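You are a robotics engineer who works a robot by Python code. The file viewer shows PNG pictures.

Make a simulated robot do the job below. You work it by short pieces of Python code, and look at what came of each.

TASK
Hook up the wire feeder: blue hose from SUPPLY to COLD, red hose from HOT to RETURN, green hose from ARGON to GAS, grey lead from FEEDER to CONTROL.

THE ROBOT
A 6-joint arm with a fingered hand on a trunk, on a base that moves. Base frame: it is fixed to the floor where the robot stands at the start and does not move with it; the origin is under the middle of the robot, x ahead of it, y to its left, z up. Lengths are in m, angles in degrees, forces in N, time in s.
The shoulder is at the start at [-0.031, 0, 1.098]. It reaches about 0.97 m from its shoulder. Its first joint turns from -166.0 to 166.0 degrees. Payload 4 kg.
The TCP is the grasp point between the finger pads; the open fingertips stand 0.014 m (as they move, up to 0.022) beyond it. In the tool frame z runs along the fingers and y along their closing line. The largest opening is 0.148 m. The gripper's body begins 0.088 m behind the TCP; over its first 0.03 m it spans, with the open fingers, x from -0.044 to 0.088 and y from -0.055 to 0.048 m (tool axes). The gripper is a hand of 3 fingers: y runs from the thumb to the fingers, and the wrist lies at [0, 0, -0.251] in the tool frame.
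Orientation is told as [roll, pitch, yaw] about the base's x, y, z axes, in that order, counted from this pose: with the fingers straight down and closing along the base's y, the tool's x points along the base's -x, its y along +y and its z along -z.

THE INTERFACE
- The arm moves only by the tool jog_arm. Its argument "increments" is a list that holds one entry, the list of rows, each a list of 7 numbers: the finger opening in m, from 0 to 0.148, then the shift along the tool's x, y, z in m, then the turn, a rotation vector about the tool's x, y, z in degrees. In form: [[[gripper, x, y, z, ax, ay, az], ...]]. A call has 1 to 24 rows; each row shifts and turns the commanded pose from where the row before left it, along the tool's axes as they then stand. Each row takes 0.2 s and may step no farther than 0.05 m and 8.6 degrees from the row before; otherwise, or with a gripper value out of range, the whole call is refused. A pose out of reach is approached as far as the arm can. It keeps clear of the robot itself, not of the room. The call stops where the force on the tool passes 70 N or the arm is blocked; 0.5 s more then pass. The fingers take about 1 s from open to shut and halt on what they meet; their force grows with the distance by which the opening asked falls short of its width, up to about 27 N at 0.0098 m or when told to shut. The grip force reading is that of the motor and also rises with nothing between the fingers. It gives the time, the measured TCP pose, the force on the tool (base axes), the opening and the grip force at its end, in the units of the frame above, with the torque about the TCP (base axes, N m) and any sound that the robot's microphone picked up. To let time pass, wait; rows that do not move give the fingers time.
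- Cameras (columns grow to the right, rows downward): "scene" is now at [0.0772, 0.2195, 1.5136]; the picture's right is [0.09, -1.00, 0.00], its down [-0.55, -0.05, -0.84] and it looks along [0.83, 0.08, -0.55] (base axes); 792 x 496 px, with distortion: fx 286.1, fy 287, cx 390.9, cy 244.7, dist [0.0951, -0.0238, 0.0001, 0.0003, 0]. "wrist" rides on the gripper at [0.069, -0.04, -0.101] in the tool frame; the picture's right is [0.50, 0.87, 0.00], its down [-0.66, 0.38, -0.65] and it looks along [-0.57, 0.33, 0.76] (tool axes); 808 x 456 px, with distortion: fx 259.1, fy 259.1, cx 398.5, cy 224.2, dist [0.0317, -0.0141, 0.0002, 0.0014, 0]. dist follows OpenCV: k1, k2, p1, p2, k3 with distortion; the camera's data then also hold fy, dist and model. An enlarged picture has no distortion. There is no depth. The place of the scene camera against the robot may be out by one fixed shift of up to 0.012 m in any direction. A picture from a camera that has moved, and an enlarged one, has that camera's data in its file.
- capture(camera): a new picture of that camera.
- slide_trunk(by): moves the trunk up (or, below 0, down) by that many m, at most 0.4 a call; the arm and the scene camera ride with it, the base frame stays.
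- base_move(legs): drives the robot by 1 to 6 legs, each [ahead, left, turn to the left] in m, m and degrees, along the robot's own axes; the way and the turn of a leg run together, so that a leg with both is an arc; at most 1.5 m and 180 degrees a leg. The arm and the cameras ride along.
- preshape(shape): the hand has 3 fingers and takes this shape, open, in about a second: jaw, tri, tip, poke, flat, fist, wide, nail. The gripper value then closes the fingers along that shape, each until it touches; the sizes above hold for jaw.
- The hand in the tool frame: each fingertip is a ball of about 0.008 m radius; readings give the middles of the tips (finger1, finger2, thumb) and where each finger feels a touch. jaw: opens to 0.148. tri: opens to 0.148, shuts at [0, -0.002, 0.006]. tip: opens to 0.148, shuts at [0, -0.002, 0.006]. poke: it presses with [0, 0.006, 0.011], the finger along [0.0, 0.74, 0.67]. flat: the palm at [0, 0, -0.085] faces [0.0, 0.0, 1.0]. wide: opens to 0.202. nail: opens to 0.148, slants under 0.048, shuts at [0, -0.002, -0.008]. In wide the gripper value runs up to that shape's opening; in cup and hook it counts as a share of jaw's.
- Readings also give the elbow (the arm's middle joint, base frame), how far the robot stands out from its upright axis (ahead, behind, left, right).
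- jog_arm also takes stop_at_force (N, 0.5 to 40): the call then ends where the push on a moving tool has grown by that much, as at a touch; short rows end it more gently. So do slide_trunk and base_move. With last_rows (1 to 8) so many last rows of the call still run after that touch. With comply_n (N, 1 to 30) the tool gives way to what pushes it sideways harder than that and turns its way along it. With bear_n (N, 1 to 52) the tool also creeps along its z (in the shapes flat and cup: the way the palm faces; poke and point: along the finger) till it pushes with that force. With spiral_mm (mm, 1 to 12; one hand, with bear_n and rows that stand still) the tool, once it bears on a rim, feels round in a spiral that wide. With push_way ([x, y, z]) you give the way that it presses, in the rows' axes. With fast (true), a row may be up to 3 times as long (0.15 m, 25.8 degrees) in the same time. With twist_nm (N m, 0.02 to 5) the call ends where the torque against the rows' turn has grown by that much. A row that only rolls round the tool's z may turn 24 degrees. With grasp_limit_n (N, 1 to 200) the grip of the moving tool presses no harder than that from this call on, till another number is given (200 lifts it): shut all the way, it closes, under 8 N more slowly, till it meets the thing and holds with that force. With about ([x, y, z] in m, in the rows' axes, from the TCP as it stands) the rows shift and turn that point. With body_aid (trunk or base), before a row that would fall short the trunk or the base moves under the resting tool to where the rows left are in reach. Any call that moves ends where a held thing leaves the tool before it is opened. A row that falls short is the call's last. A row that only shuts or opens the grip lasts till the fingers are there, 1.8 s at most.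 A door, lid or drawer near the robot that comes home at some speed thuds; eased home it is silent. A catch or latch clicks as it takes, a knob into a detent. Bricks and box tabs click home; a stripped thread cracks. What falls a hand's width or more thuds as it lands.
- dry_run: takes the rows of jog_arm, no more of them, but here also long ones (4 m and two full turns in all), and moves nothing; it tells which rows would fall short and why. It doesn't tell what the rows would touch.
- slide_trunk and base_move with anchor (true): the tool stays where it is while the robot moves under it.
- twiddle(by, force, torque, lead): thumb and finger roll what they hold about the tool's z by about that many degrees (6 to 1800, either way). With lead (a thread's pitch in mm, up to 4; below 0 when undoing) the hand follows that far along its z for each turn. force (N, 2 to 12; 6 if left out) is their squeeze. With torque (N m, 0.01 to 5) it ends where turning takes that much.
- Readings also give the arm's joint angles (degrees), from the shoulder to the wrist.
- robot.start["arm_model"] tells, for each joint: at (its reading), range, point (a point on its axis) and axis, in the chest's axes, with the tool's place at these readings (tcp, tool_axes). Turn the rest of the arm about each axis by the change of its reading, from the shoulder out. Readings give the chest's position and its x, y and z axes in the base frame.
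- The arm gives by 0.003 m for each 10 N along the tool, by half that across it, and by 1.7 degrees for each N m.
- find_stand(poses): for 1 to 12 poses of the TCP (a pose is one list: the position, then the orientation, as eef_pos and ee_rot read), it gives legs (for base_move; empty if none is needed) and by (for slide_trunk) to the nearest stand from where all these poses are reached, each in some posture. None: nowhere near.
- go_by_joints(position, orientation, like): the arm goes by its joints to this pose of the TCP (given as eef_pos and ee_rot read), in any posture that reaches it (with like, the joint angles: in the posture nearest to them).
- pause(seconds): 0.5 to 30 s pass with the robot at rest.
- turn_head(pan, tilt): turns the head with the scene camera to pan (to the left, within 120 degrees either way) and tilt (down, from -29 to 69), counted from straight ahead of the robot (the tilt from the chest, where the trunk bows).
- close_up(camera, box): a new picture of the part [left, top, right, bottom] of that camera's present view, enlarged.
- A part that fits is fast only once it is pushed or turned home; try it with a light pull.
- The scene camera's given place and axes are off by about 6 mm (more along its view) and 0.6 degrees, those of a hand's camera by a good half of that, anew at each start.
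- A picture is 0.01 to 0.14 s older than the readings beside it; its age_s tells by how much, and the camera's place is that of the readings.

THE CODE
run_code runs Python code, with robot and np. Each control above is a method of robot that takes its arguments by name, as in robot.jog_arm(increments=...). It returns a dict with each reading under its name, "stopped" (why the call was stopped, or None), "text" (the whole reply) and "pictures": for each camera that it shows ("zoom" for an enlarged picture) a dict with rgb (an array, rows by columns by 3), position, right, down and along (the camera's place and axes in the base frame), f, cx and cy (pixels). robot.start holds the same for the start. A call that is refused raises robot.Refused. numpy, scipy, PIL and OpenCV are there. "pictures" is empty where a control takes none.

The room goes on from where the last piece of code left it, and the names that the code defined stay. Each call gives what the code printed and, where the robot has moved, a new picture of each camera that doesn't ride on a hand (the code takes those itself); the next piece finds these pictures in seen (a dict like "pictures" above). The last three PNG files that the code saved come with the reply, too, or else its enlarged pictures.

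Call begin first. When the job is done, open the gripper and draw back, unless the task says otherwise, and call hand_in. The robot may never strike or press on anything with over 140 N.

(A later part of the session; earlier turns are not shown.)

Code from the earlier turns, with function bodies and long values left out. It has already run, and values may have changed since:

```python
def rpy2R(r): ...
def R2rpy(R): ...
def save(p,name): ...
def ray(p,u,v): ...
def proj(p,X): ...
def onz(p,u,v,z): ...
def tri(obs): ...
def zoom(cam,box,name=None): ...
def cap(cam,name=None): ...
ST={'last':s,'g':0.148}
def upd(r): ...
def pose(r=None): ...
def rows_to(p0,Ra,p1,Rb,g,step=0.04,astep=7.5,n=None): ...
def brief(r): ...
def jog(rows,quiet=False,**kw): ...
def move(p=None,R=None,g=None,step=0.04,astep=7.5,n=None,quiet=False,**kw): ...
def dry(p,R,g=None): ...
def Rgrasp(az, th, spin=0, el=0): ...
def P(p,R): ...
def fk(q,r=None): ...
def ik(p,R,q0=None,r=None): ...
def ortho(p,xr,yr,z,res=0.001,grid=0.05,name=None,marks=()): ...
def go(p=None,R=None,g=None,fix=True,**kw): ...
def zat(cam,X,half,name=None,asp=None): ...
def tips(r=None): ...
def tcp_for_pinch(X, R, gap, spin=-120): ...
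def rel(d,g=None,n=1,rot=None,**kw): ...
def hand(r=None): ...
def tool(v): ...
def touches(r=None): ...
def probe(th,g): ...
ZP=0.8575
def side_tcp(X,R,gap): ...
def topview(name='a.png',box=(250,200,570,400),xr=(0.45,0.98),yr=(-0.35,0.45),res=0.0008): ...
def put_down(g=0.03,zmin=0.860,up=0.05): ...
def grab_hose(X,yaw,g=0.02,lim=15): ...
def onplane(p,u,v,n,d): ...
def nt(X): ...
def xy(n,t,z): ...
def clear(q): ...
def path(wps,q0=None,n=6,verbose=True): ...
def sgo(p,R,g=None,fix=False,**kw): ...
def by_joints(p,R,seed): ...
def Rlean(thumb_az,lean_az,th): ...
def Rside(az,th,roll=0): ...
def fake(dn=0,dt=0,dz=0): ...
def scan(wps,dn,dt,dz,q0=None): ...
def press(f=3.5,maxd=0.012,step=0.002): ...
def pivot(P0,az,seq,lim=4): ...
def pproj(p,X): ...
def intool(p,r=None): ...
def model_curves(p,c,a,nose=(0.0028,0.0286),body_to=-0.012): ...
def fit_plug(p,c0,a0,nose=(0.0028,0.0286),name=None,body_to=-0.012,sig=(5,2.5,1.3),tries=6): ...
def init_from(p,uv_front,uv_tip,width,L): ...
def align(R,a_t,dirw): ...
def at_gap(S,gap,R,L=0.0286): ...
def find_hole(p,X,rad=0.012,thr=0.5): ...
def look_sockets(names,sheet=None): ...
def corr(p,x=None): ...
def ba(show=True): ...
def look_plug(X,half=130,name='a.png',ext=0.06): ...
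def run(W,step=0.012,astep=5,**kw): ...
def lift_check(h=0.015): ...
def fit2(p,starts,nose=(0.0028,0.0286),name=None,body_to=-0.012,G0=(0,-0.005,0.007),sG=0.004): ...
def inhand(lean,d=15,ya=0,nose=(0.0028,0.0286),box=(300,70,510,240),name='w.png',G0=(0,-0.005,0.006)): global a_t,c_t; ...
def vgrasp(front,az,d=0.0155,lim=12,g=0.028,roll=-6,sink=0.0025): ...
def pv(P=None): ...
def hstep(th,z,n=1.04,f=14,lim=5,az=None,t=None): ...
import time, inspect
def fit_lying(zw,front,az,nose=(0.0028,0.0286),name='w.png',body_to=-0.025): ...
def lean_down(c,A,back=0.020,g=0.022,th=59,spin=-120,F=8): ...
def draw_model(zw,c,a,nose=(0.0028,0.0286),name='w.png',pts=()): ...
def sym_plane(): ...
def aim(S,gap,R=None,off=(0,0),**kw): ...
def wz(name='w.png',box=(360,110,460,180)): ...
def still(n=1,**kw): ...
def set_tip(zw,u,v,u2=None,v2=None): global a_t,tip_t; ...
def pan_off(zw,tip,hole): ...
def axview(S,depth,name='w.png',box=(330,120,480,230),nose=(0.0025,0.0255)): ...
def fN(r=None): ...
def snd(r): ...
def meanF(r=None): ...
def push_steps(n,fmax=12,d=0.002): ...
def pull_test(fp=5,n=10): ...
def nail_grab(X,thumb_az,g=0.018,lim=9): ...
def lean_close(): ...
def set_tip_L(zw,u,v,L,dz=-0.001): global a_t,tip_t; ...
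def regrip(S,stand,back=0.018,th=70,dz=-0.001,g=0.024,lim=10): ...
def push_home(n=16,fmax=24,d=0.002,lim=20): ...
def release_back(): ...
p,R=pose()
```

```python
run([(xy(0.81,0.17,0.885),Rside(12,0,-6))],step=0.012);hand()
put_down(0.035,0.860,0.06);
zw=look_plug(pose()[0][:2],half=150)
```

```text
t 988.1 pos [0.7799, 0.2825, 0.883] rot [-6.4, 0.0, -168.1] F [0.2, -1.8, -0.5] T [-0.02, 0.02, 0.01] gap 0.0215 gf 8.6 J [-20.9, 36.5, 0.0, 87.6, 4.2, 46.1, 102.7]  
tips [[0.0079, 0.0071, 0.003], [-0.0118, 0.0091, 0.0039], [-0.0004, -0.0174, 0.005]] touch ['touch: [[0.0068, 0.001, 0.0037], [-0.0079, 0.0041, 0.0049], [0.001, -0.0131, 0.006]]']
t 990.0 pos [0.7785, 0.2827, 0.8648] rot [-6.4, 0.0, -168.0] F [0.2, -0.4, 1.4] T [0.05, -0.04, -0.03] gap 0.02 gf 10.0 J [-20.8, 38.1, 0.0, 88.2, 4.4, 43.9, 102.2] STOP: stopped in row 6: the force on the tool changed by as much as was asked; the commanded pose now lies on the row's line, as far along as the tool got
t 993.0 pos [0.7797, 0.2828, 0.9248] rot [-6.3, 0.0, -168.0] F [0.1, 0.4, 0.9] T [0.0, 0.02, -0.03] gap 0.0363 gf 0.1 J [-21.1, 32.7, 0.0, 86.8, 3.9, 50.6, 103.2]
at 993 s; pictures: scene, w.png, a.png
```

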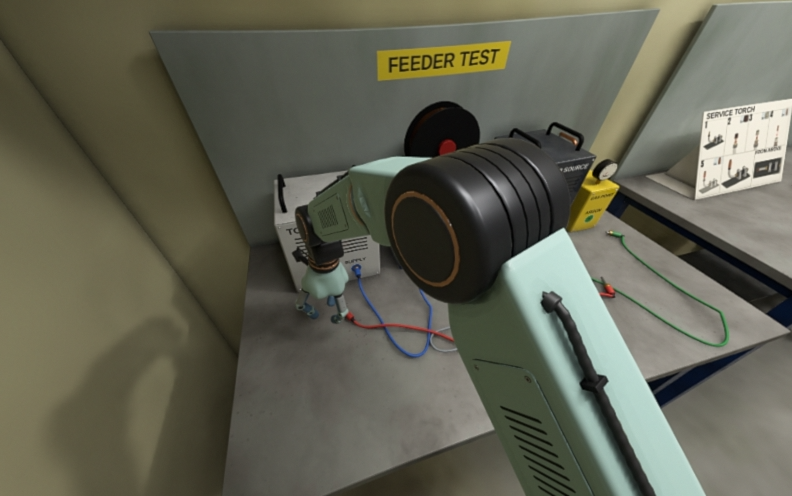

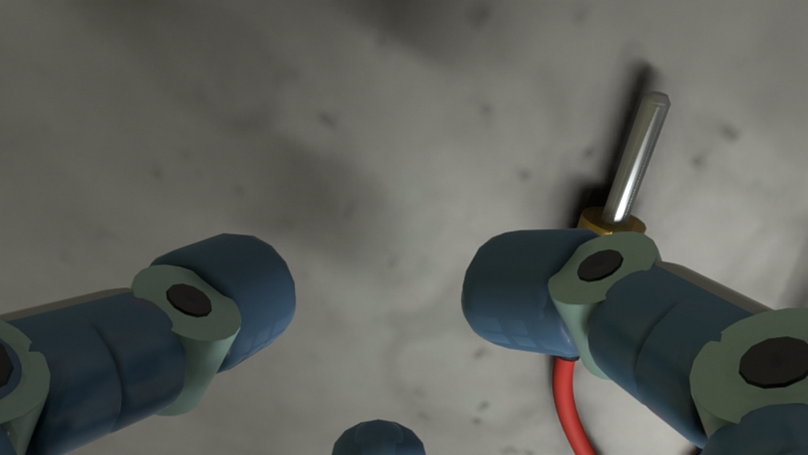

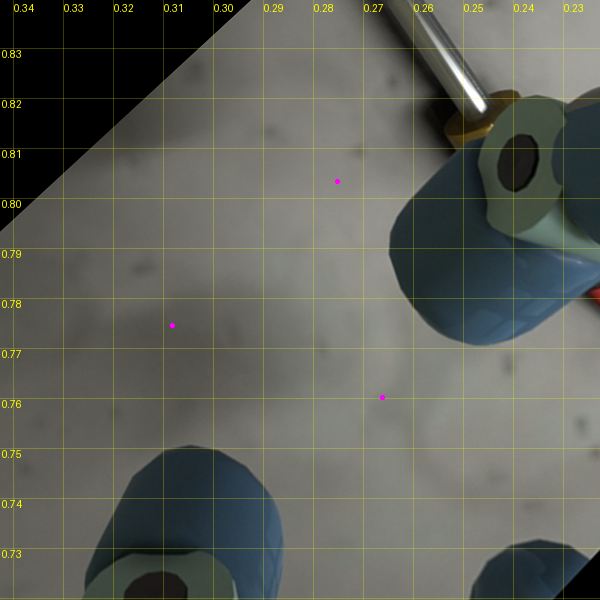

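```python
sgo(np.array([0.60,0.33,1.02]),Rside(25,0,-6),0.04)
r=robot.turn_head(pan=-30,tilt=45);upd(r)
s=cap('scene','s.png')
ortho(s,(0.3,1.1),(-0.85,0.35),ZP,0.0012,0.05,'a.png');
```

```text
t 994.8 pos [0.5992, 0.3312, 1.0192] rot [-5.9, 0.0, -155.4] F [0.3, 0.6, 0.0] T [-0.01, 0.01, 0.02] gap 0.0397 gf 0.1 J [-39.0, 11.5, 0.0, 107.4, -0.1, 52.1, 110.8]
at 996 s; pictures: scene, s.png, a.png
```

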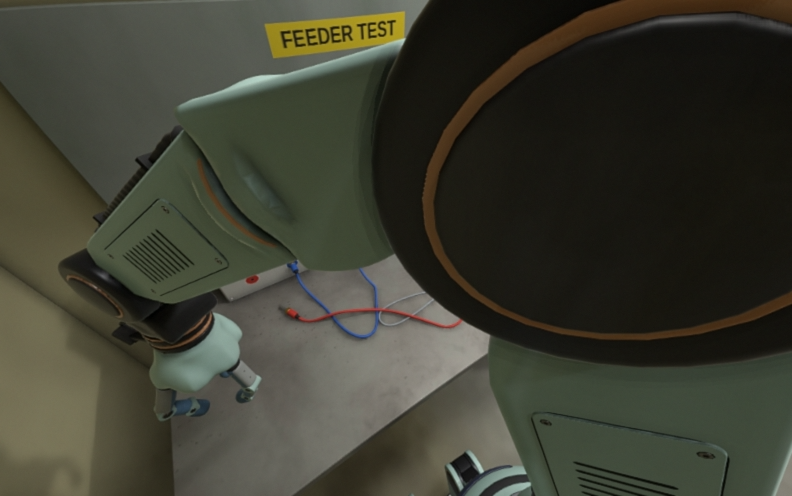

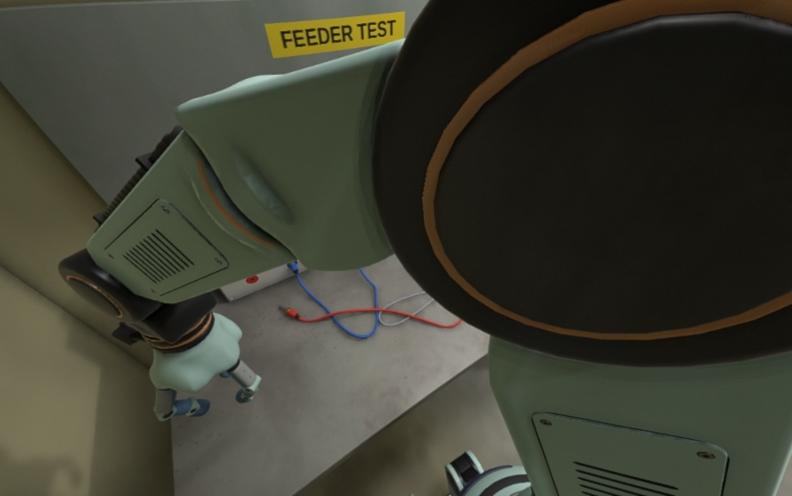

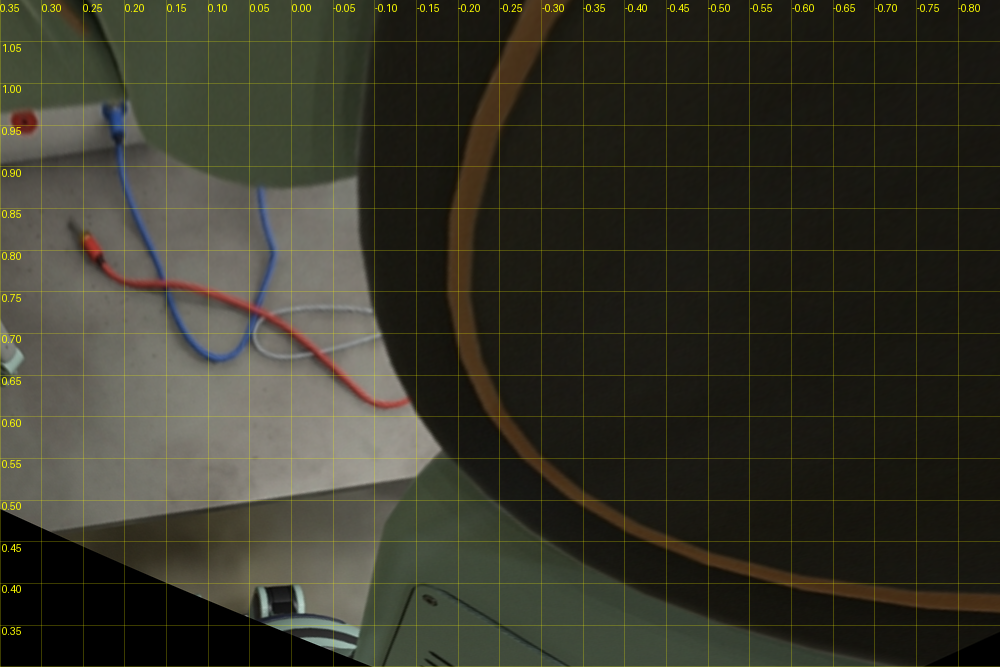

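```python
sgo(np.array([0.60,-0.10,1.05]),Rside(0,0,0),0.04)
r=robot.base_move(legs=[[0.003,-0.2,0]]);upd(r);brief(r);print(r['robot x, y, heading'],nt(np.array(r['chest position'])))
r=robot.turn_head(pan=-15,tilt=42);upd(r)
p,R=pose()
sgo(np.array([0.70,-0.40,1.03]),Rside(0,0,0),0.1)
w=corr(cap('wrist','w.png'))
s=cap('scene')
ortho(s,(0.45,1.05),(-0.75,0.35),ZP,0.0011,0.05,'a.png');
```

```text
t 998.6 pos [0.5998, -0.1024, 1.0506] rot [-0.2, 0.1, -179.7] F [0.4, 0.1, 0.1] T [0.01, 0.0, -0.01] gap 0.0401 gf 0.1 J [26.3, -8.7, 0.0, 126.7, 5.1, 54.2, 67.5]  
t 1001.0 pos [0.6258, -0.2973, 1.0499] rot [0.1, 0.2, -179.8] F [0.4, 0.1, -0.2] T [0.01, 0.0, -0.01] gap 0.0401 gf 0.1 J [26.2, -8.6, 0.0, 126.5, 4.8, 54.1, 67.8]  
[0.3342, -0.1942, 6.6] [ 0.242  -0.2406  1.1026]
t 1003.6 pos [0.701, -0.3988, 1.0294] rot [0.0, 0.1, -179.8] F [-0.7, 0.1, 0.1] T [0.0, 0.0, -0.02] gap 0.0995 gf 0.1 J [35.6, 8.6, 0.0, 109.1, 6.3, 55.2, 57.6]
at 1004 s; pictures: scene, w.png, a.png
```

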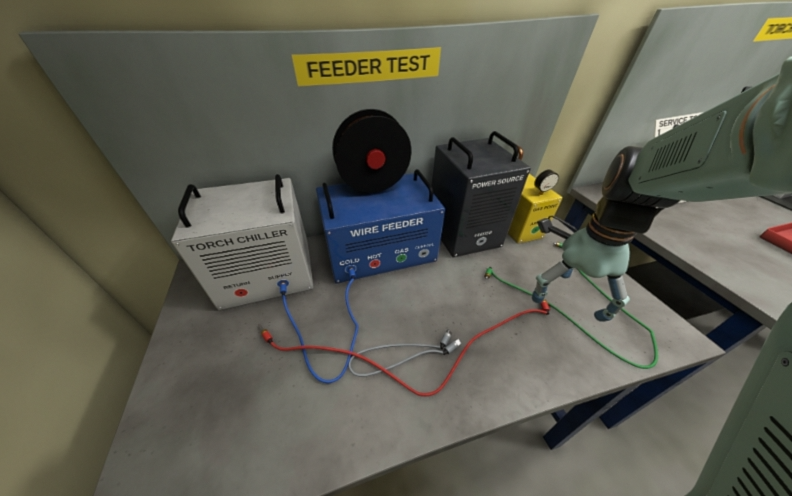

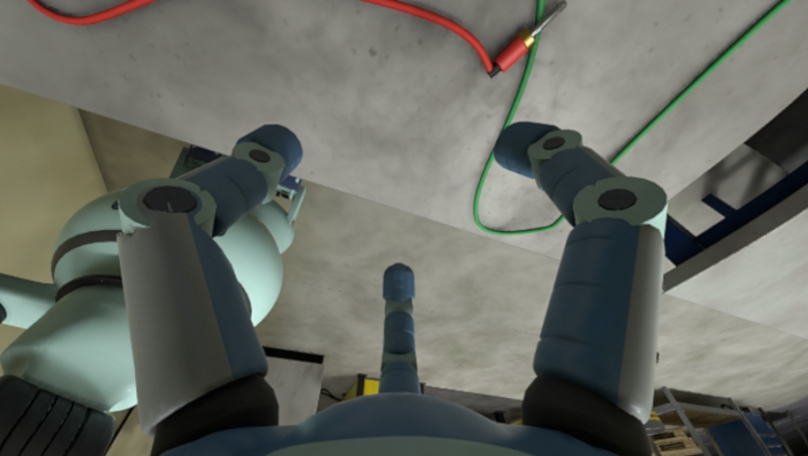

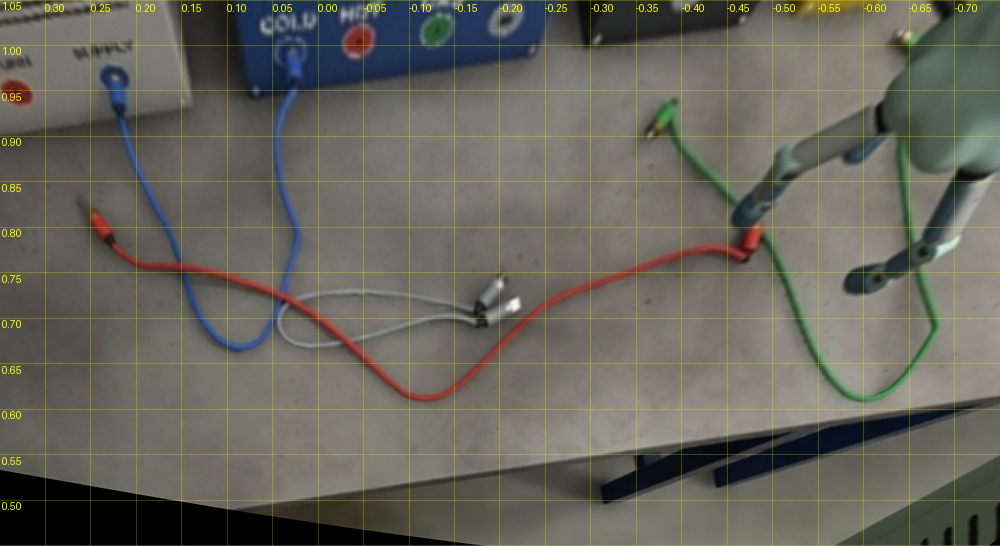

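```python
Rv=Rside(-15,0,-6)
sgo(np.array([0.775,-0.465,0.915]),Rv,0.06,fix=True);still()
zw=look_plug([0.785,-0.47],half=140)
```

```text
t 1005.5 pos [0.7755, -0.465, 0.9146] rot [-6.0, -0.2, 165.1] F [-0.8, 0.0, -0.7] T [-0.01, 0.03, 0.01] gap 0.059 gf 0.0 J [39.4, 32.0, 0.0, 92.8, 14.4, 51.3, 63.1]  
t 1005.8 pos [0.7755, -0.4654, 0.9147] rot [-6.0, -0.2, 165.1] F [0.4, 0.4, -0.4] T [0.02, 0.0, 0.01] gap 0.0593 gf 0.1 J [39.5, 32.0, 0.0, 92.8, 14.4, 51.3, 63.1]
at 1006 s; pictures: scene, w.png, a.png
```

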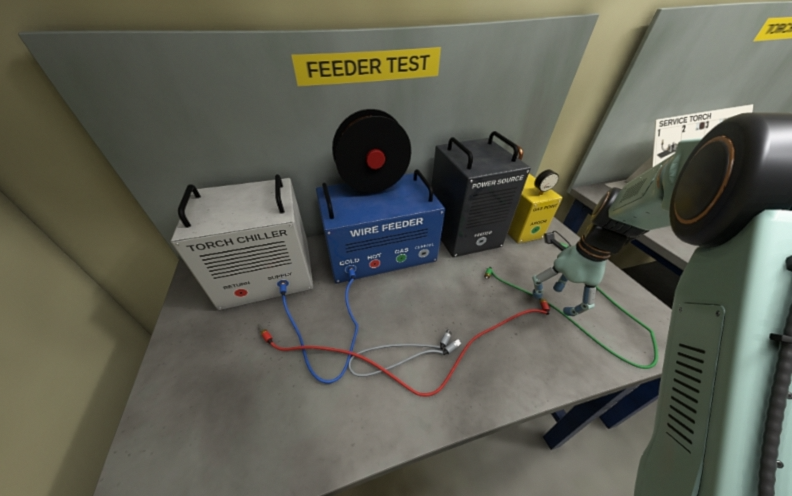

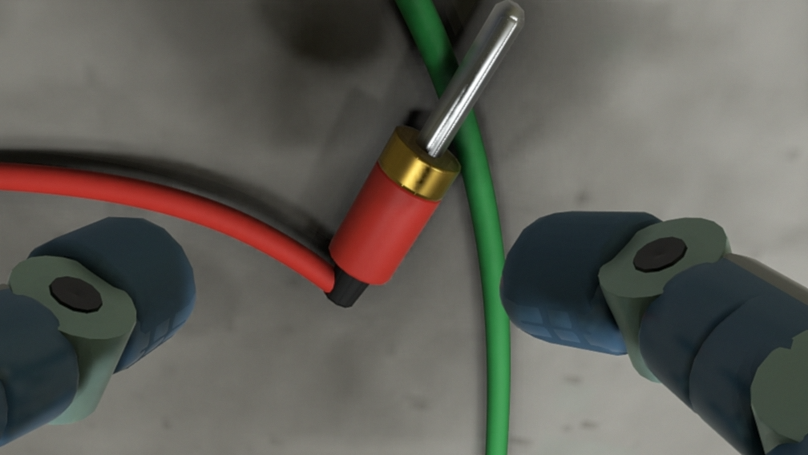

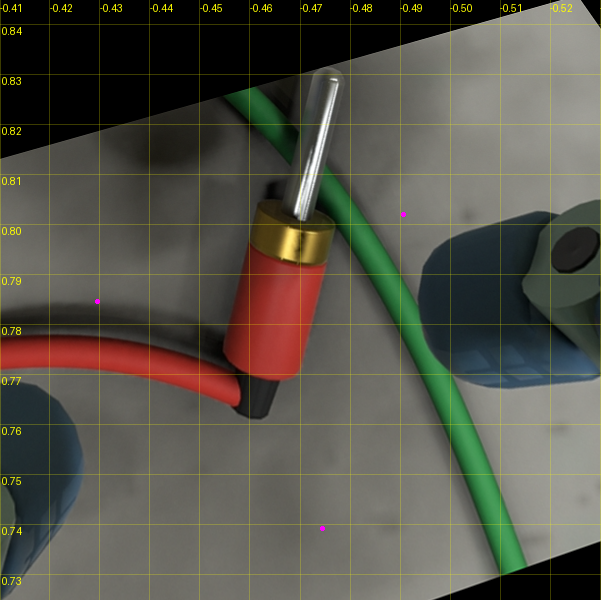

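```python
R0=Rside(-15,0,0)
sgo(np.array([0.742,-0.480,0.885]),R0,0.0,fix=True,grasp_limit_n=3)
r=move([0.742,-0.480,0.860],R0,0.0,step=0.003,stop_at_force=3)
p,R=pose();rel([0,0,0.001],0.0,quiet=True)
r=move(p+[0.022,-0.042,0.0005],R0,0.0,step=0.005,stop_at_force=4)
r=rel([-0.003,0.005,0.03],0.0,n=3,quiet=True)
sgo(np.array([0.775,-0.465,0.915]),Rv,0.06,fix=True);still()
zw=look_plug([0.785,-0.47],half=140)
```

```text
t 1009.8 pos [0.793, -0.4436, 0.8984] rot [6.2, -8.6, 55.3] F [1.2, 0.1, -0.4] T [-0.01, 0.03, -0.02] gap 0.0001 gf 3.2 J [38.0, 36.3, 0.0, 87.9, 17.5, 55.9, 172.2]  
t 1015.4 pos [0.7751, -0.4216, 0.8787] rot [13.1, -18.0, 37.4] F [0.6, 0.1, -0.6] T [0.02, 0.01, 0.03] gap 0.0001 gf 2.9 J [42.1, 36.9, 0.0, 94.7, 33.4, 54.7, 172.5]  
t 1018.2 pos [0.7399, -0.4117, 0.8763] rot [28.1, -22.9, 19.3] F [0.7, -0.1, 0.1] T [-0.02, 0.0, 0.02] gap 0.0001 gf 3.0 J [48.5, 39.2, 0.0, 98.6, 44.1, 62.8, 172.3]  
t 1021.2 pos [0.732, -0.4412, 0.8817] rot [31.2, -23.8, 17.6] F [0.3, -0.3, 0.8] T [-0.02, 0.05, 0.0] gap 0.06 gf 0.0 J [52.1, 42.2, 0.0, 93.2, 42.9, 68.9, 172.4]  
t 1021.9 pos [0.7319, -0.4415, 0.8819] rot [31.1, -23.8, 17.6] F [-0.9, 0.3, 1.6] T [-0.02, -0.01, 0.02] gap 0.0591 gf 0.1 J [52.1, 42.1, 0.0, 93.3, 42.9, 68.8, 172.4]
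at 1022 s; pictures: scene, w.png, a.png
```

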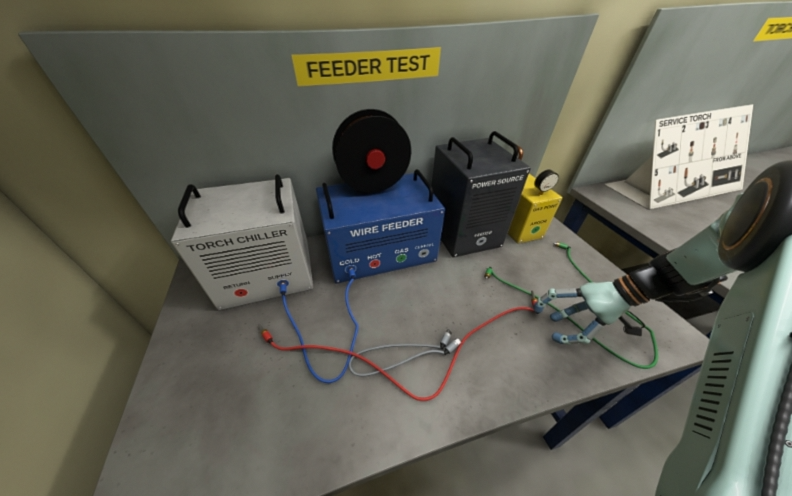

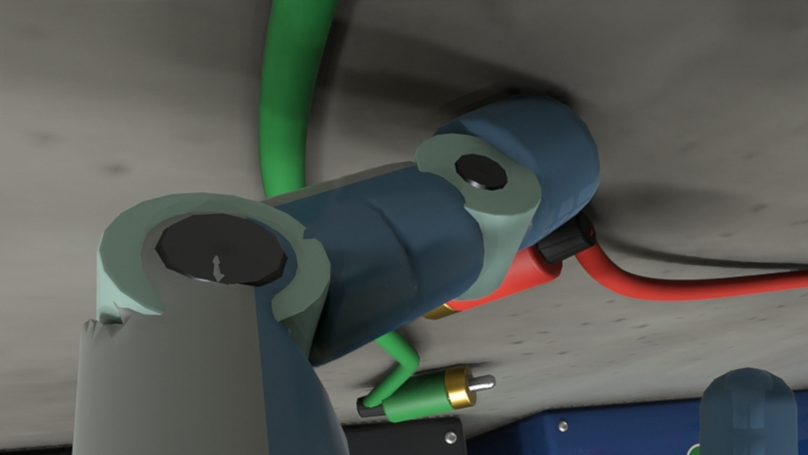

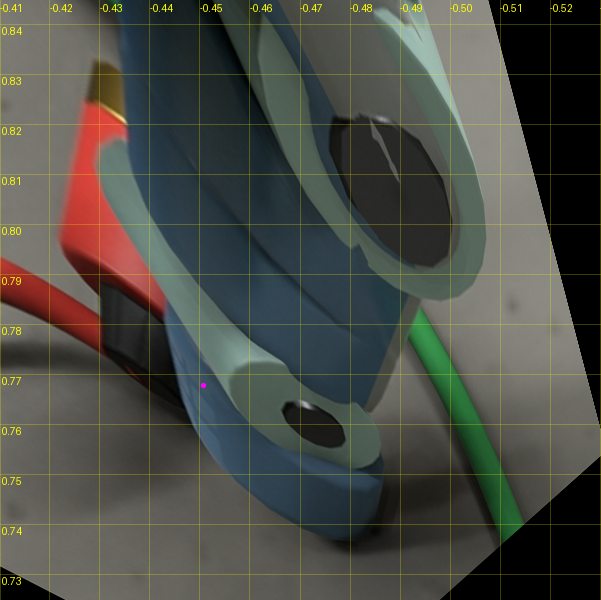

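```python
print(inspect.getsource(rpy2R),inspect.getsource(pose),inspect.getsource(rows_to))
R0=np.diag([-1.,1,-1])
p,R=pose();print(p,R,tips());print('cam',p+R@[0.069,-0.04,-0.101], cap('wrist')['position'])
print(ST['last']['text'])
print(np.abs(fk(np.array(ST['last']['joint angles']))[1]-R).max())
```

```text
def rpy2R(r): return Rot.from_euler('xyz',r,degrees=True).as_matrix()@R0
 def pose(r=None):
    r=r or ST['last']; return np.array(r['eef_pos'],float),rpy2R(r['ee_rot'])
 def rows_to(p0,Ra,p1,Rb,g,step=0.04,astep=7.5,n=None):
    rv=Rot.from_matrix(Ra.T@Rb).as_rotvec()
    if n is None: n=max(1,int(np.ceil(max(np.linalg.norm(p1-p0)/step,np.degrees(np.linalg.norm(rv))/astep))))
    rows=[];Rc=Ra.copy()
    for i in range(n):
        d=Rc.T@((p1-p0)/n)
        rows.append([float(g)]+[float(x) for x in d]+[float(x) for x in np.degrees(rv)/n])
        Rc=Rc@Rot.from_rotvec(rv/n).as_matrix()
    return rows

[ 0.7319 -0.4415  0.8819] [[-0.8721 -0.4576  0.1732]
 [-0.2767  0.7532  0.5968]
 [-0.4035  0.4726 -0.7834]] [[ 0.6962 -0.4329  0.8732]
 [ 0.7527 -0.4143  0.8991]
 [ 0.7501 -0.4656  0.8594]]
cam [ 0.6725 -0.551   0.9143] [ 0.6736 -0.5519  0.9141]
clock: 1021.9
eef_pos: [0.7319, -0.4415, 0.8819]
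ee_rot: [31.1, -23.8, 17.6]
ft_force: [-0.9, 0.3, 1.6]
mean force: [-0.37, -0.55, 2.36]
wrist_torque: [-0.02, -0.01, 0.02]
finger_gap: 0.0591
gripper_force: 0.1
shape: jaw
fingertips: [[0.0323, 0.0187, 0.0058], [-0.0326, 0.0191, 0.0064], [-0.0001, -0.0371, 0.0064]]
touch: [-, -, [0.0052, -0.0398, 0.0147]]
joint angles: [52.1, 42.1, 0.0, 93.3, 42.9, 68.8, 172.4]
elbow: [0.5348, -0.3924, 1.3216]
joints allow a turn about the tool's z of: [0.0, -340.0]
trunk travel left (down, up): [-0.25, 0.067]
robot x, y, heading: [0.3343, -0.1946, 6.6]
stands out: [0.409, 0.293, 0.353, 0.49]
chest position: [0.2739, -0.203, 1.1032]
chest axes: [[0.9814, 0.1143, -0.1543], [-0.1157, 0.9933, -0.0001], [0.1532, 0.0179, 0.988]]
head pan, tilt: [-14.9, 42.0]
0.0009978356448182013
at 1022 s; pictures: none, as the robot has not moved
```

```python
r=rel([0,0,0.02],0.06,n=4,stop_at_force=8)
r=rel([0,0,0.08],0.06,n=4)
Rv=Rside(-15,0,-6)
W=[(np.array([0.74,-0.44,0.98]),Rside(-100,0,0)),(np.array([0.76,-0.45,0.97]),Rv)]
print(path(W))
```

```text
t 1023.3 pos [0.7298, -0.4393, 0.9003] rot [31.0, -24.2, 17.8] F [0.1, 0.7, 0.0] T [-0.01, 0.01, -0.01] gap 0.0594 gf 0.0 J [52.6, 39.9, 0.0, 94.2, 42.7, 69.9, 172.7]  
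t 1023.5 pos [0.7299, -0.4393, 0.9004] rot [31.0, -24.2, 17.8] F [0.7, 0.2, 0.2] T [0.01, -0.01, -0.04] gap 0.0594 gf 0.1 J [52.6, 39.9, 0.0, 94.2, 42.7, 69.9, 172.7]  
[ 0.74 -0.44  0.98] [ 37.  20. 101.   7.  52. 156.] err 0.000 min|J6| 52 clear 0.087 
[ 0.76 -0.45  0.97] [40. 25. 95. 14. 56. 64.] err 0.000 min|J6| 52 clear 0.158 
True
at 1024 s; pictures: scene
```

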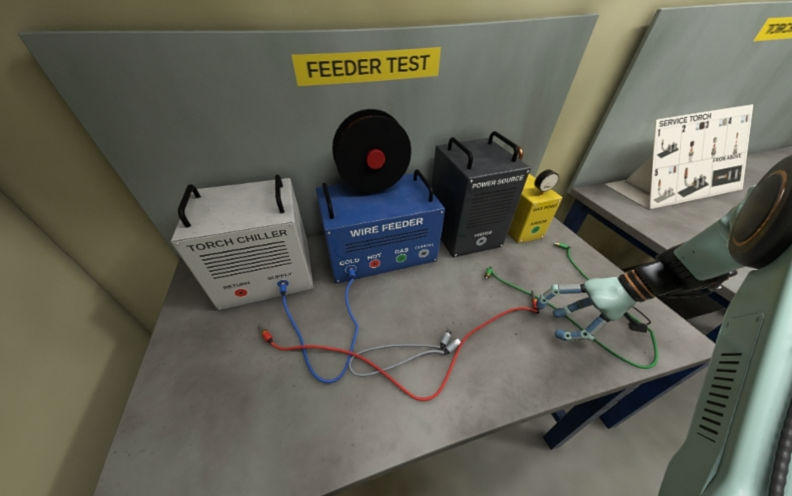

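```python
run(W,step=0.015,astep=6)
sgo(np.array([0.78,-0.445,0.915]),Rv,0.06,fix=True);still()
zw=look_plug([0.79,-0.45],half=140)
```

```text
t 1029.8 pos [0.7601, -0.4492, 0.9698] rot [-5.7, 0.0, 164.7] F [0.6, -0.1, 0.2] T [0.02, 0.03, -0.03] gap 0.0594 gf 0.0 J [39.5, 24.5, 0.0, 95.8, 13.5, 55.3, 64.8]  
t 1031.3 pos [0.7793, -0.4437, 0.9155] rot [-5.8, 0.3, 165.0] F [-0.4, -0.1, -0.1] T [0.01, 0.0, -0.01] gap 0.0594 gf 0.2 J [37.4, 30.6, 0.0, 94.9, 14.5, 49.6, 64.9]  
t 1031.5 pos [0.7798, -0.4442, 0.9156] rot [-5.9, 0.3, 165.0] F [1.0, -0.1, -0.1] T [0.0, 0.01, 0.0] gap 0.0594 gf 0.1 J [37.4, 30.6, 0.0, 94.8, 14.5, 49.7, 64.9]
at 1032 s; pictures: scene, w.png, a.png
```

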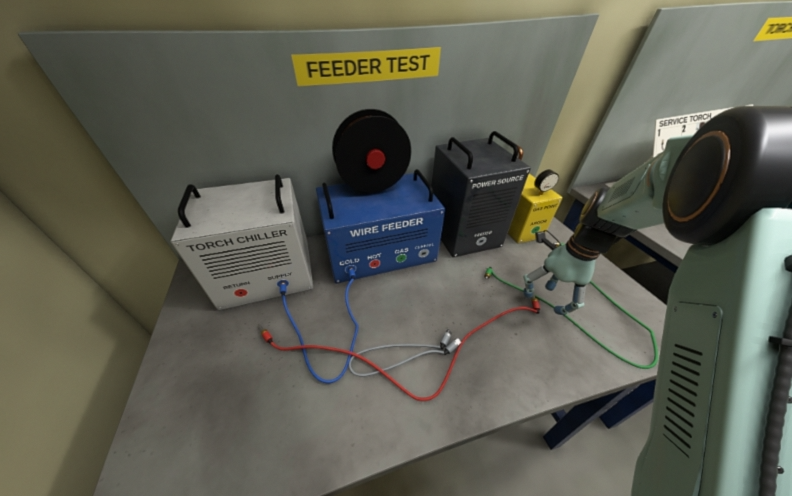

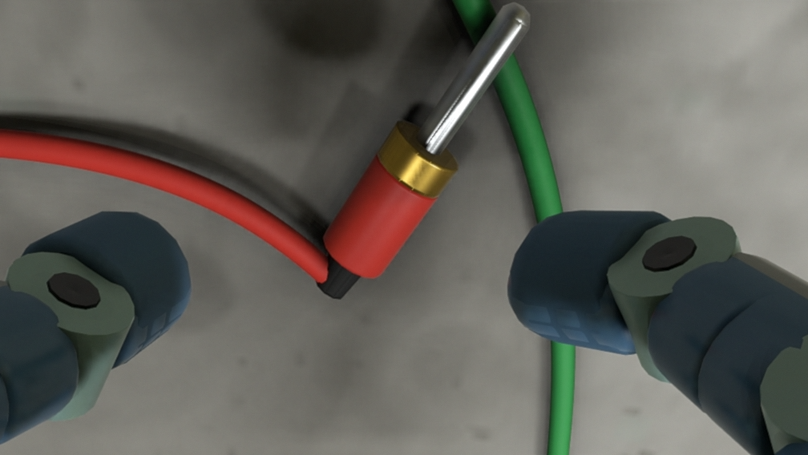

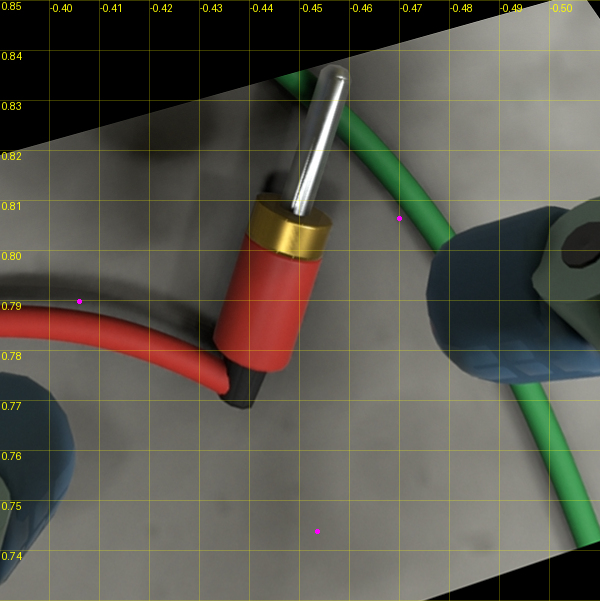

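```python
c,A=fit_lying(zw,(0.807,-0.449),-17)
vgrasp(c[:2],A,d=0.0165,g=0.026);lift_check()
zw=zoom('wrist',(300,70,510,240),'w.png')
```

```text
front [ 0.8079 -0.4483  0.8575] az -16.6 fit -1.07
t 1032.9 pos [0.7912, -0.4508, 0.8821] rot [-6.2, 0.0, 163.2] F [0.3, -0.2, 0.0] T [0.02, 0.03, 0.0] gap 0.0264 gf 0.0 J [37.2, 35.5, 0.0, 92.1, 15.4, 47.9, 65.9]  
t 1037.2 pos [0.7929, -0.4513, 0.8655] rot [-6.2, 0.2, 163.1] F [0.2, -1.7, 4.6] T [-0.13, -0.11, -0.01] gap 0.0264 gf 0.0 J [37.0, 37.0, 0.0, 92.3, 15.8, 45.9, 65.5]  
[[ 0.8068 -0.4668  0.8583]
 [ 0.7731 -0.4563  0.8583]
 [ 0.7997 -0.4306  0.8619]]
t 1040.0 pos [0.7919, -0.4501, 0.8639] rot [-6.2, 0.2, 163.7] F [-0.3, -0.8, 3.5] T [0.03, -0.02, 0.01] gap 0.0182 gf 12.5 J [36.9, 37.1, 0.0, 92.5, 15.9, 45.7, 65.0]  
tips [[0.0069, 0.0067, 0.003], [-0.007, 0.0063, 0.0015], [0.0006, -0.0187, 0.0064]] touch ['touch: [[0.006, 0.0023, 0.0047], [-0.0059, 0.0019, 0.004], [0.0002, -0.0136, 0.0057]]']
[[ 0.7968 -0.4581  0.8602]
 [ 0.7835 -0.454   0.8617]
 [ 0.7979 -0.4318  0.8596]]
t 1041.4 pos [0.7911, -0.4489, 0.8768] rot [-6.2, 0.2, 163.7] F [0.5, -0.1, -0.4] T [0.01, 0.0, 0.01] gap 0.0189 gf 11.9 J [36.9, 35.8, 0.0, 92.6, 15.5, 46.9, 65.5]  
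tips [[0.0069, 0.0076, 0.0014], [-0.0058, 0.0073, 0.0019], [-0.0012, -0.018, 0.0063]] touch ['touch: [-, [-0.0041, 0.0036, 0.0056], [0.0003, -0.0127, 0.006]]']
at 1041 s; pictures: scene, w.png
```

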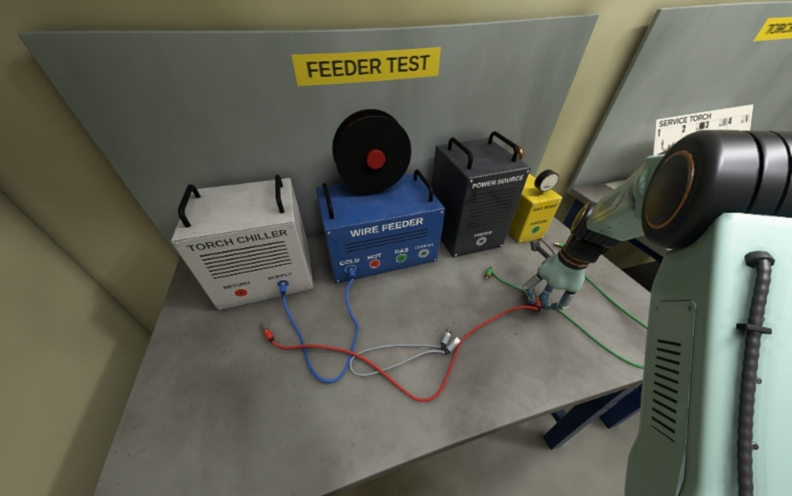

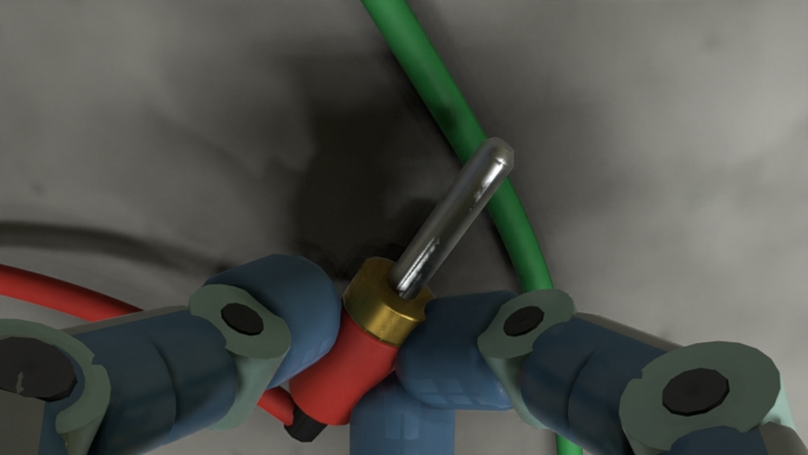

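```python
run([(np.array([0.815,-0.385,0.877]),Rside(-5,0,-6))],step=0.012);hand()
put_down(0.035,0.860,0.05)
p,R=pose();go(p+[-0.01,0,0],R,0.06);still()
zw=look_plug(p[:2],half=140)
```

```text
t 1043.1 pos [0.8159, -0.3865, 0.8759] rot [-5.8, -0.2, 174.7] F [-0.3, -0.5, 1.1] T [0.03, 0.0, 0.0] gap 0.0189 gf 11.9 J [29.5, 35.4, 0.0, 92.4, 13.2, 47.3, 63.3]  
tips [[0.0069, 0.0076, 0.0014], [-0.0058, 0.0073, 0.0019], [-0.0012, -0.018, 0.0063]] touch ['touch: [-, [-0.0041, 0.003, 0.0048], [0.0, -0.0125, 0.0059]]']
t 1044.9 pos [0.8153, -0.3848, 0.8657] rot [-5.8, -0.2, 174.7] F [1.2, 0.3, 0.6] T [0.0, 0.0, 0.0] gap 0.019 gf 11.8 J [29.4, 36.4, 0.0, 92.6, 13.6, 46.1, 63.1] STOP: stopped in row 4: the force on the tool changed by as much as was asked; the commanded pose now lies on the row's line, as far along as the tool got
t 1047.5 pos [0.8158, -0.3866, 0.9139] rot [-5.7, -0.2, 174.9] F [-0.7, 0.7, 0.2] T [0.01, 0.01, -0.02] gap 0.0363 gf 0.0 J [29.8, 31.7, 0.0, 91.7, 12.5, 51.5, 64.2]  
t 1048.6 pos [0.8059, -0.3856, 0.9162] rot [-5.6, -0.4, 174.8] F [0.0, -0.1, -0.3] T [0.01, 0.02, 0.0] gap 0.0603 gf 0.0 J [30.3, 30.5, 0.0, 93.9, 12.7, 50.8, 63.5]  
t 1048.9 pos [0.806, -0.3855, 0.9162] rot [-5.6, -0.4, 174.8] F [-0.1, 0.6, 0.6] T [0.0, -0.03, 0.02] gap 0.0603 gf 0.0 J [30.3, 30.5, 0.0, 93.9, 12.7, 50.7, 63.6]
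at 1049 s; pictures: scene, w.png, a.png
```

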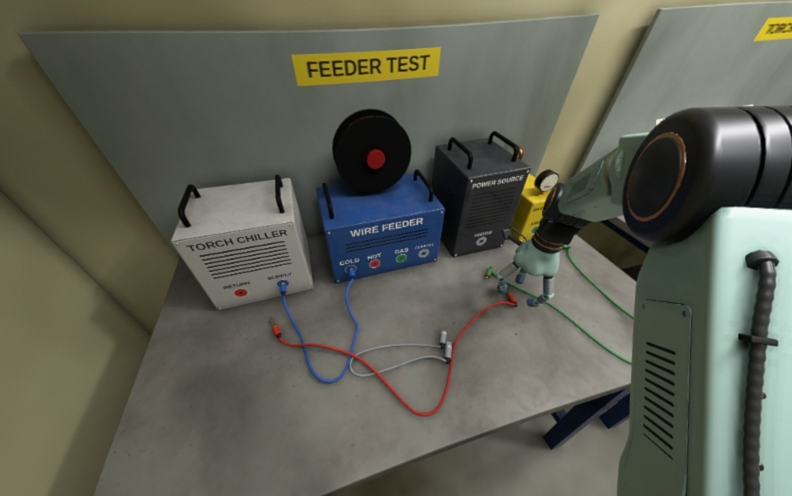

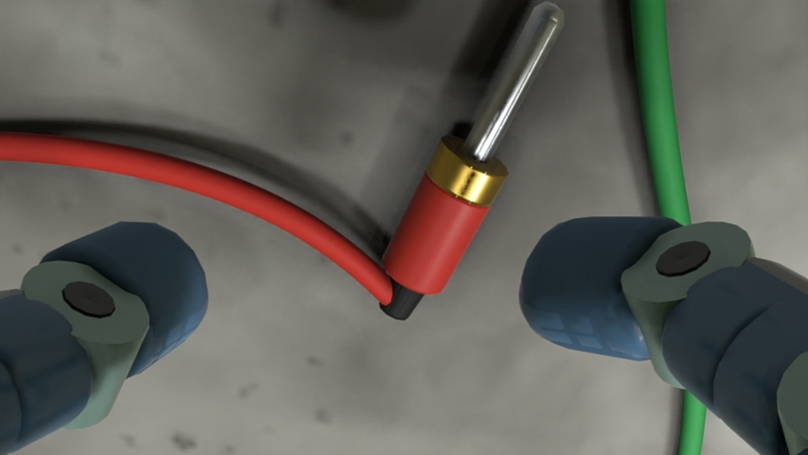

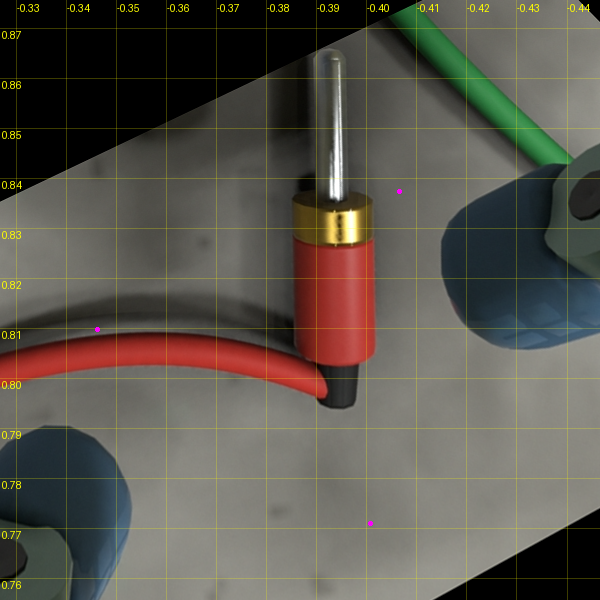

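```python
c,A=fit_lying(zw,(0.8355,-0.393),1)
vgrasp(c[:2],A,d=0.0150,g=0.028);lift_check()
zw=zoom('wrist',(300,70,510,240),'w.png')
```

```text
front [ 0.836  -0.3927  0.8575] az 2.0 fit -1.05
t 1050.3 pos [0.8214, -0.4001, 0.8817] rot [-6.0, 0.1, -177.8] F [0.7, -0.5, 0.6] T [0.02, 0.01, 0.0] gap 0.0275 gf 0.2 J [30.7, 36.4, 0.0, 89.2, 13.1, 50.0, 55.2]  
t 1054.4 pos [0.822, -0.4017, 0.8659] rot [-5.8, 0.2, -178.3] F [-1.3, 0.2, 6.9] T [-0.08, 0.04, -0.01] gap 0.0279 gf 0.1 J [30.6, 38.0, 0.0, 89.3, 13.3, 48.2, 55.4]  
[[ 0.8413 -0.4115  0.8588]
 [ 0.8021 -0.4122  0.8593]
 [ 0.8213 -0.3795  0.8621]]
t 1056.3 pos [0.8229, -0.402, 0.8658] rot [-6.0, 0.3, -178.3] F [0.1, 0.2, 8.5] T [0.05, 0.0, 0.01] gap 0.0194 gf 11.8 J [30.8, 38.3, 0.0, 89.0, 13.6, 48.2, 55.0]  
tips [[0.0135, 0.0078, 0.0034], [-0.0083, 0.0062, 0.0035], [-0.0005, -0.0185, 0.0064]] touch ['touch: [[0.0103, 0.0049, 0.0055], [-0.007, 0.001, 0.0036], [-0.0013, -0.0134, 0.0069]]']
[[ 0.8366 -0.409   0.8617]
 [ 0.8148 -0.408   0.8616]
 [ 0.8219 -0.383   0.8614]]
t 1057.8 pos [0.823, -0.4019, 0.8764] rot [-6.0, 0.2, -178.3] F [-0.8, 0.4, -0.2] T [0.03, 0.0, 0.01] gap 0.019 gf 10.1 J [30.8, 37.2, 0.0, 88.9, 13.2, 49.5, 55.5]  
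tips [[0.011, 0.007, 0.0044], [-0.0125, 0.0067, 0.0049], [0.0001, -0.0145, 0.0034]] touch ['touch: [[0.0123, 0.0022, 0.0095], [-0.0132, 0.0023, 0.0117], [-0.0018, -0.0102, 0.007]]']
at 1058 s; pictures: scene, w.png
```

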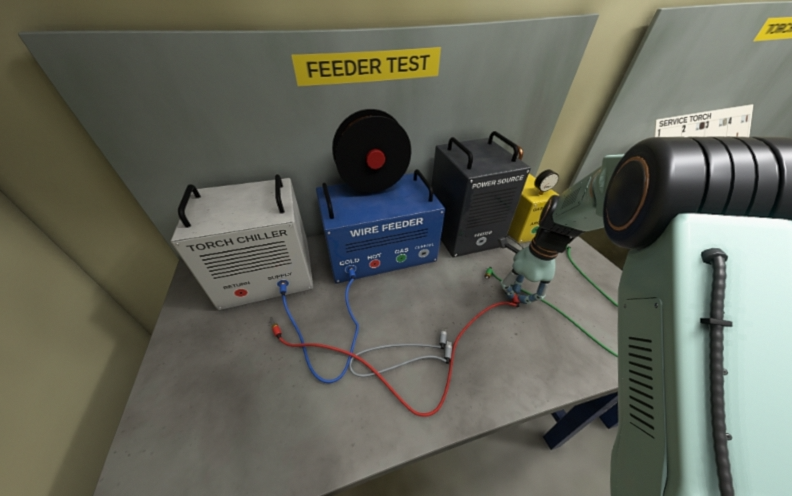

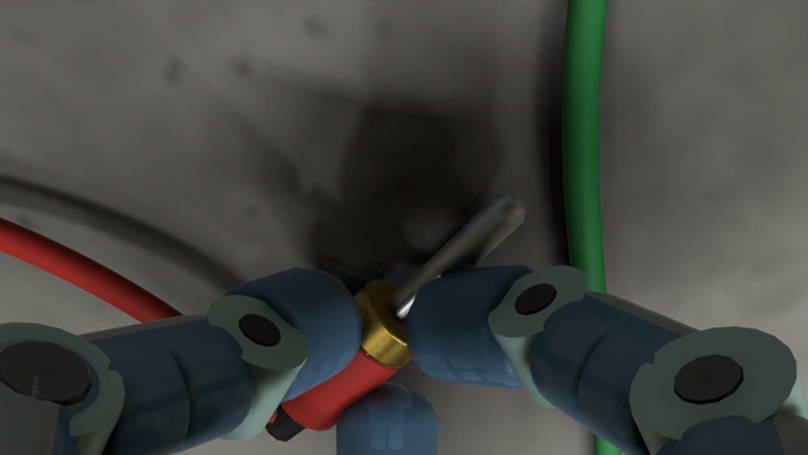

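```python
put_down(0.035,0.860,0.05)
r=robot.preshape(shape='nail');upd(r);ST['g']=0.148
p,R=pose();go(np.array([0.812,-0.39,0.915]),Rside(0,0,0),0.06);still()
zw=look_plug([0.822,-0.395],half=140)
```

```text
t 1059.0 pos [0.8224, -0.4027, 0.8686] rot [-6.0, 0.2, -178.3] F [-0.3, 0.0, 0.3] T [0.0, 0.0, -0.01] gap 0.0199 gf 11.6 J [30.8, 37.8, 0.0, 89.0, 13.3, 48.8, 55.3] STOP: stopped in row 4: the force on the tool changed by as much as was asked; the commanded pose now lies on the row's line, as far along as the tool got
t 1061.6 pos [0.8229, -0.4005, 0.9193] rot [-6.0, 0.3, -178.3] F [0.9, 0.4, 0.5] T [0.01, 0.01, -0.02] gap 0.0349 gf 0.0 J [31.0, 33.3, 0.0, 88.0, 12.4, 54.3, 56.6]  
t 1063.3 pos [0.812, -0.3896, 0.915] rot [0.1, 0.0, 179.7] F [0.0, 0.0, 0.2] T [-0.06, 0.03, -0.02] gap 0.1207 gf 0.2 J [27.8, 30.2, 0.0, 94.2, 5.5, 47.9, 65.6]  
t 1064.5 pos [0.8117, -0.3898, 0.9153] rot [0.1, 0.0, 179.7] F [0.0, -0.4, 0.5] T [-0.03, 0.01, 0.02] gap 0.0646 gf 6.4 J [27.9, 30.1, 0.0, 94.2, 5.5, 48.0, 65.5]
at 1064 s; pictures: scene, w.png, a.png
```

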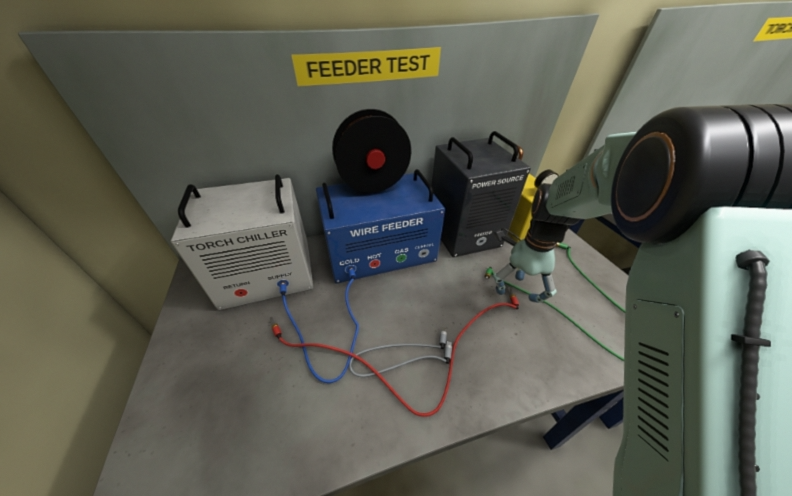

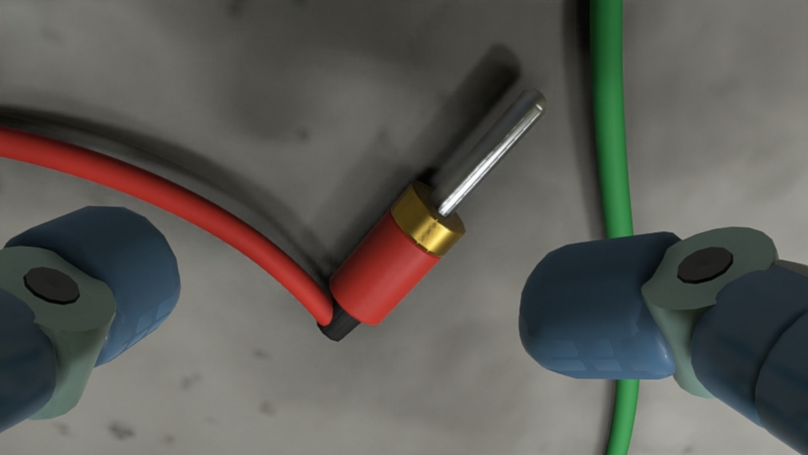

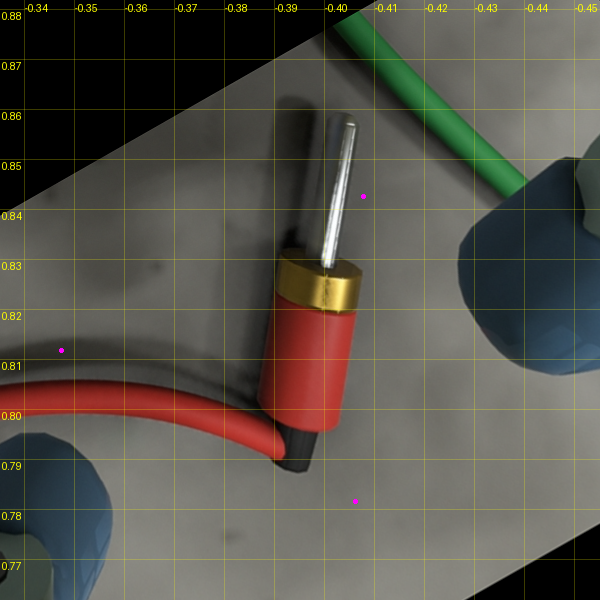

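```python
c,A=fit_lying(zw,(0.829,-0.3995),-8.5)
def ngrasp(front,az,d=0.015,g=0.028,lim=5):
    a=np.array([np.cos(np.radians(az)),np.sin(np.radians(az)),0])
    C=np.array([front[0],front[1],0.8585])-d*a
    R=Rside(az,0,0);T=side_tcp(C,R,g);T[2]=0.85
    sgo(T+[0,0,0.022],R,g,fix=True)
    r=move(T+[0,0,-0.006],R,g,step=0.003,stop_at_force=3);print(tips())
    r=jog([[0.0,0,0,0,0,0,0]]*6,grasp_limit_n=lim,bear_n=3);hand();print(tips())
    r=rel([0,0,0.016],0.0,n=4);hand()
    return r
ngrasp(c[:2],A)
zw=zoom('wrist',(300,70,510,240),'w.png')
```

```text
front [ 0.8303 -0.3964  0.8575] az -9.7 fit -0.88
t 1065.9 pos [0.8155, -0.3983, 0.8721] rot [-0.1, 0.2, 170.7] F [-0.1, 0.3, 0.4] T [0.0, 0.0, -0.01] gap 0.029 gf 0.1 J [28.3, 35.0, 0.0, 93.5, 6.2, 43.6, 73.5]  
t 1068.4 pos [0.816, -0.3993, 0.8486] rot [-0.1, 0.4, 170.1] F [1.2, 0.2, 1.4] T [-0.03, -0.01, 0.03] gap 0.0282 gf 0.1 J [28.2, 37.4, 0.0, 93.4, 6.5, 41.3, 73.7] STOP: stopped in row 10: the force on the tool changed by as much as was asked; the commanded pose now lies on the row's line, as far along as the tool got
[[ 0.8326 -0.4137  0.8576]
 [ 0.7947 -0.4066  0.8569]
 [ 0.8195 -0.378   0.8571]]
t 1070.5 pos [0.8172, -0.4, 0.8487] rot [-0.1, 0.4, 170.1] F [0.0, 0.6, 2.9] T [-0.02, -0.05, 0.05] gap 0.0209 gf 4.8 J [28.2, 37.4, 0.0, 93.5, 6.5, 41.2, 73.7]  
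tips [[0.014, 0.0093, -0.0091], [-0.013, 0.0088, -0.0106], [0.0009, -0.0194, -0.0095]] touch ['touch: [[0.0131, 0.0027, -0.0088], [-0.0133, 0.0018, -0.0092], [0.0006, -0.0146, -0.0067]]']
[[ 0.8293 -0.4116  0.8579]
 [ 0.8028 -0.4064  0.8592]
 [ 0.8214 -0.381   0.8582]]
t 1071.6 pos [0.8173, -0.3996, 0.8634] rot [-0.2, 0.4, 170.1] F [0.2, -0.5, -0.5] T [-0.02, 0.02, 0.0] gap 0.0207 gf 4.9 J [28.3, 35.9, 0.0, 93.5, 6.4, 42.7, 73.9]  
tips [[0.014, 0.0093, -0.0091], [-0.013, 0.0088, -0.0106], [0.0003, -0.0191, -0.0083]] touch ['touch: [[0.0131, 0.0032, -0.0086], [-0.0131, 0.0023, -0.0085], [0.0004, -0.0128, -0.0087]]']
at 1072 s; pictures: scene, w.png
```

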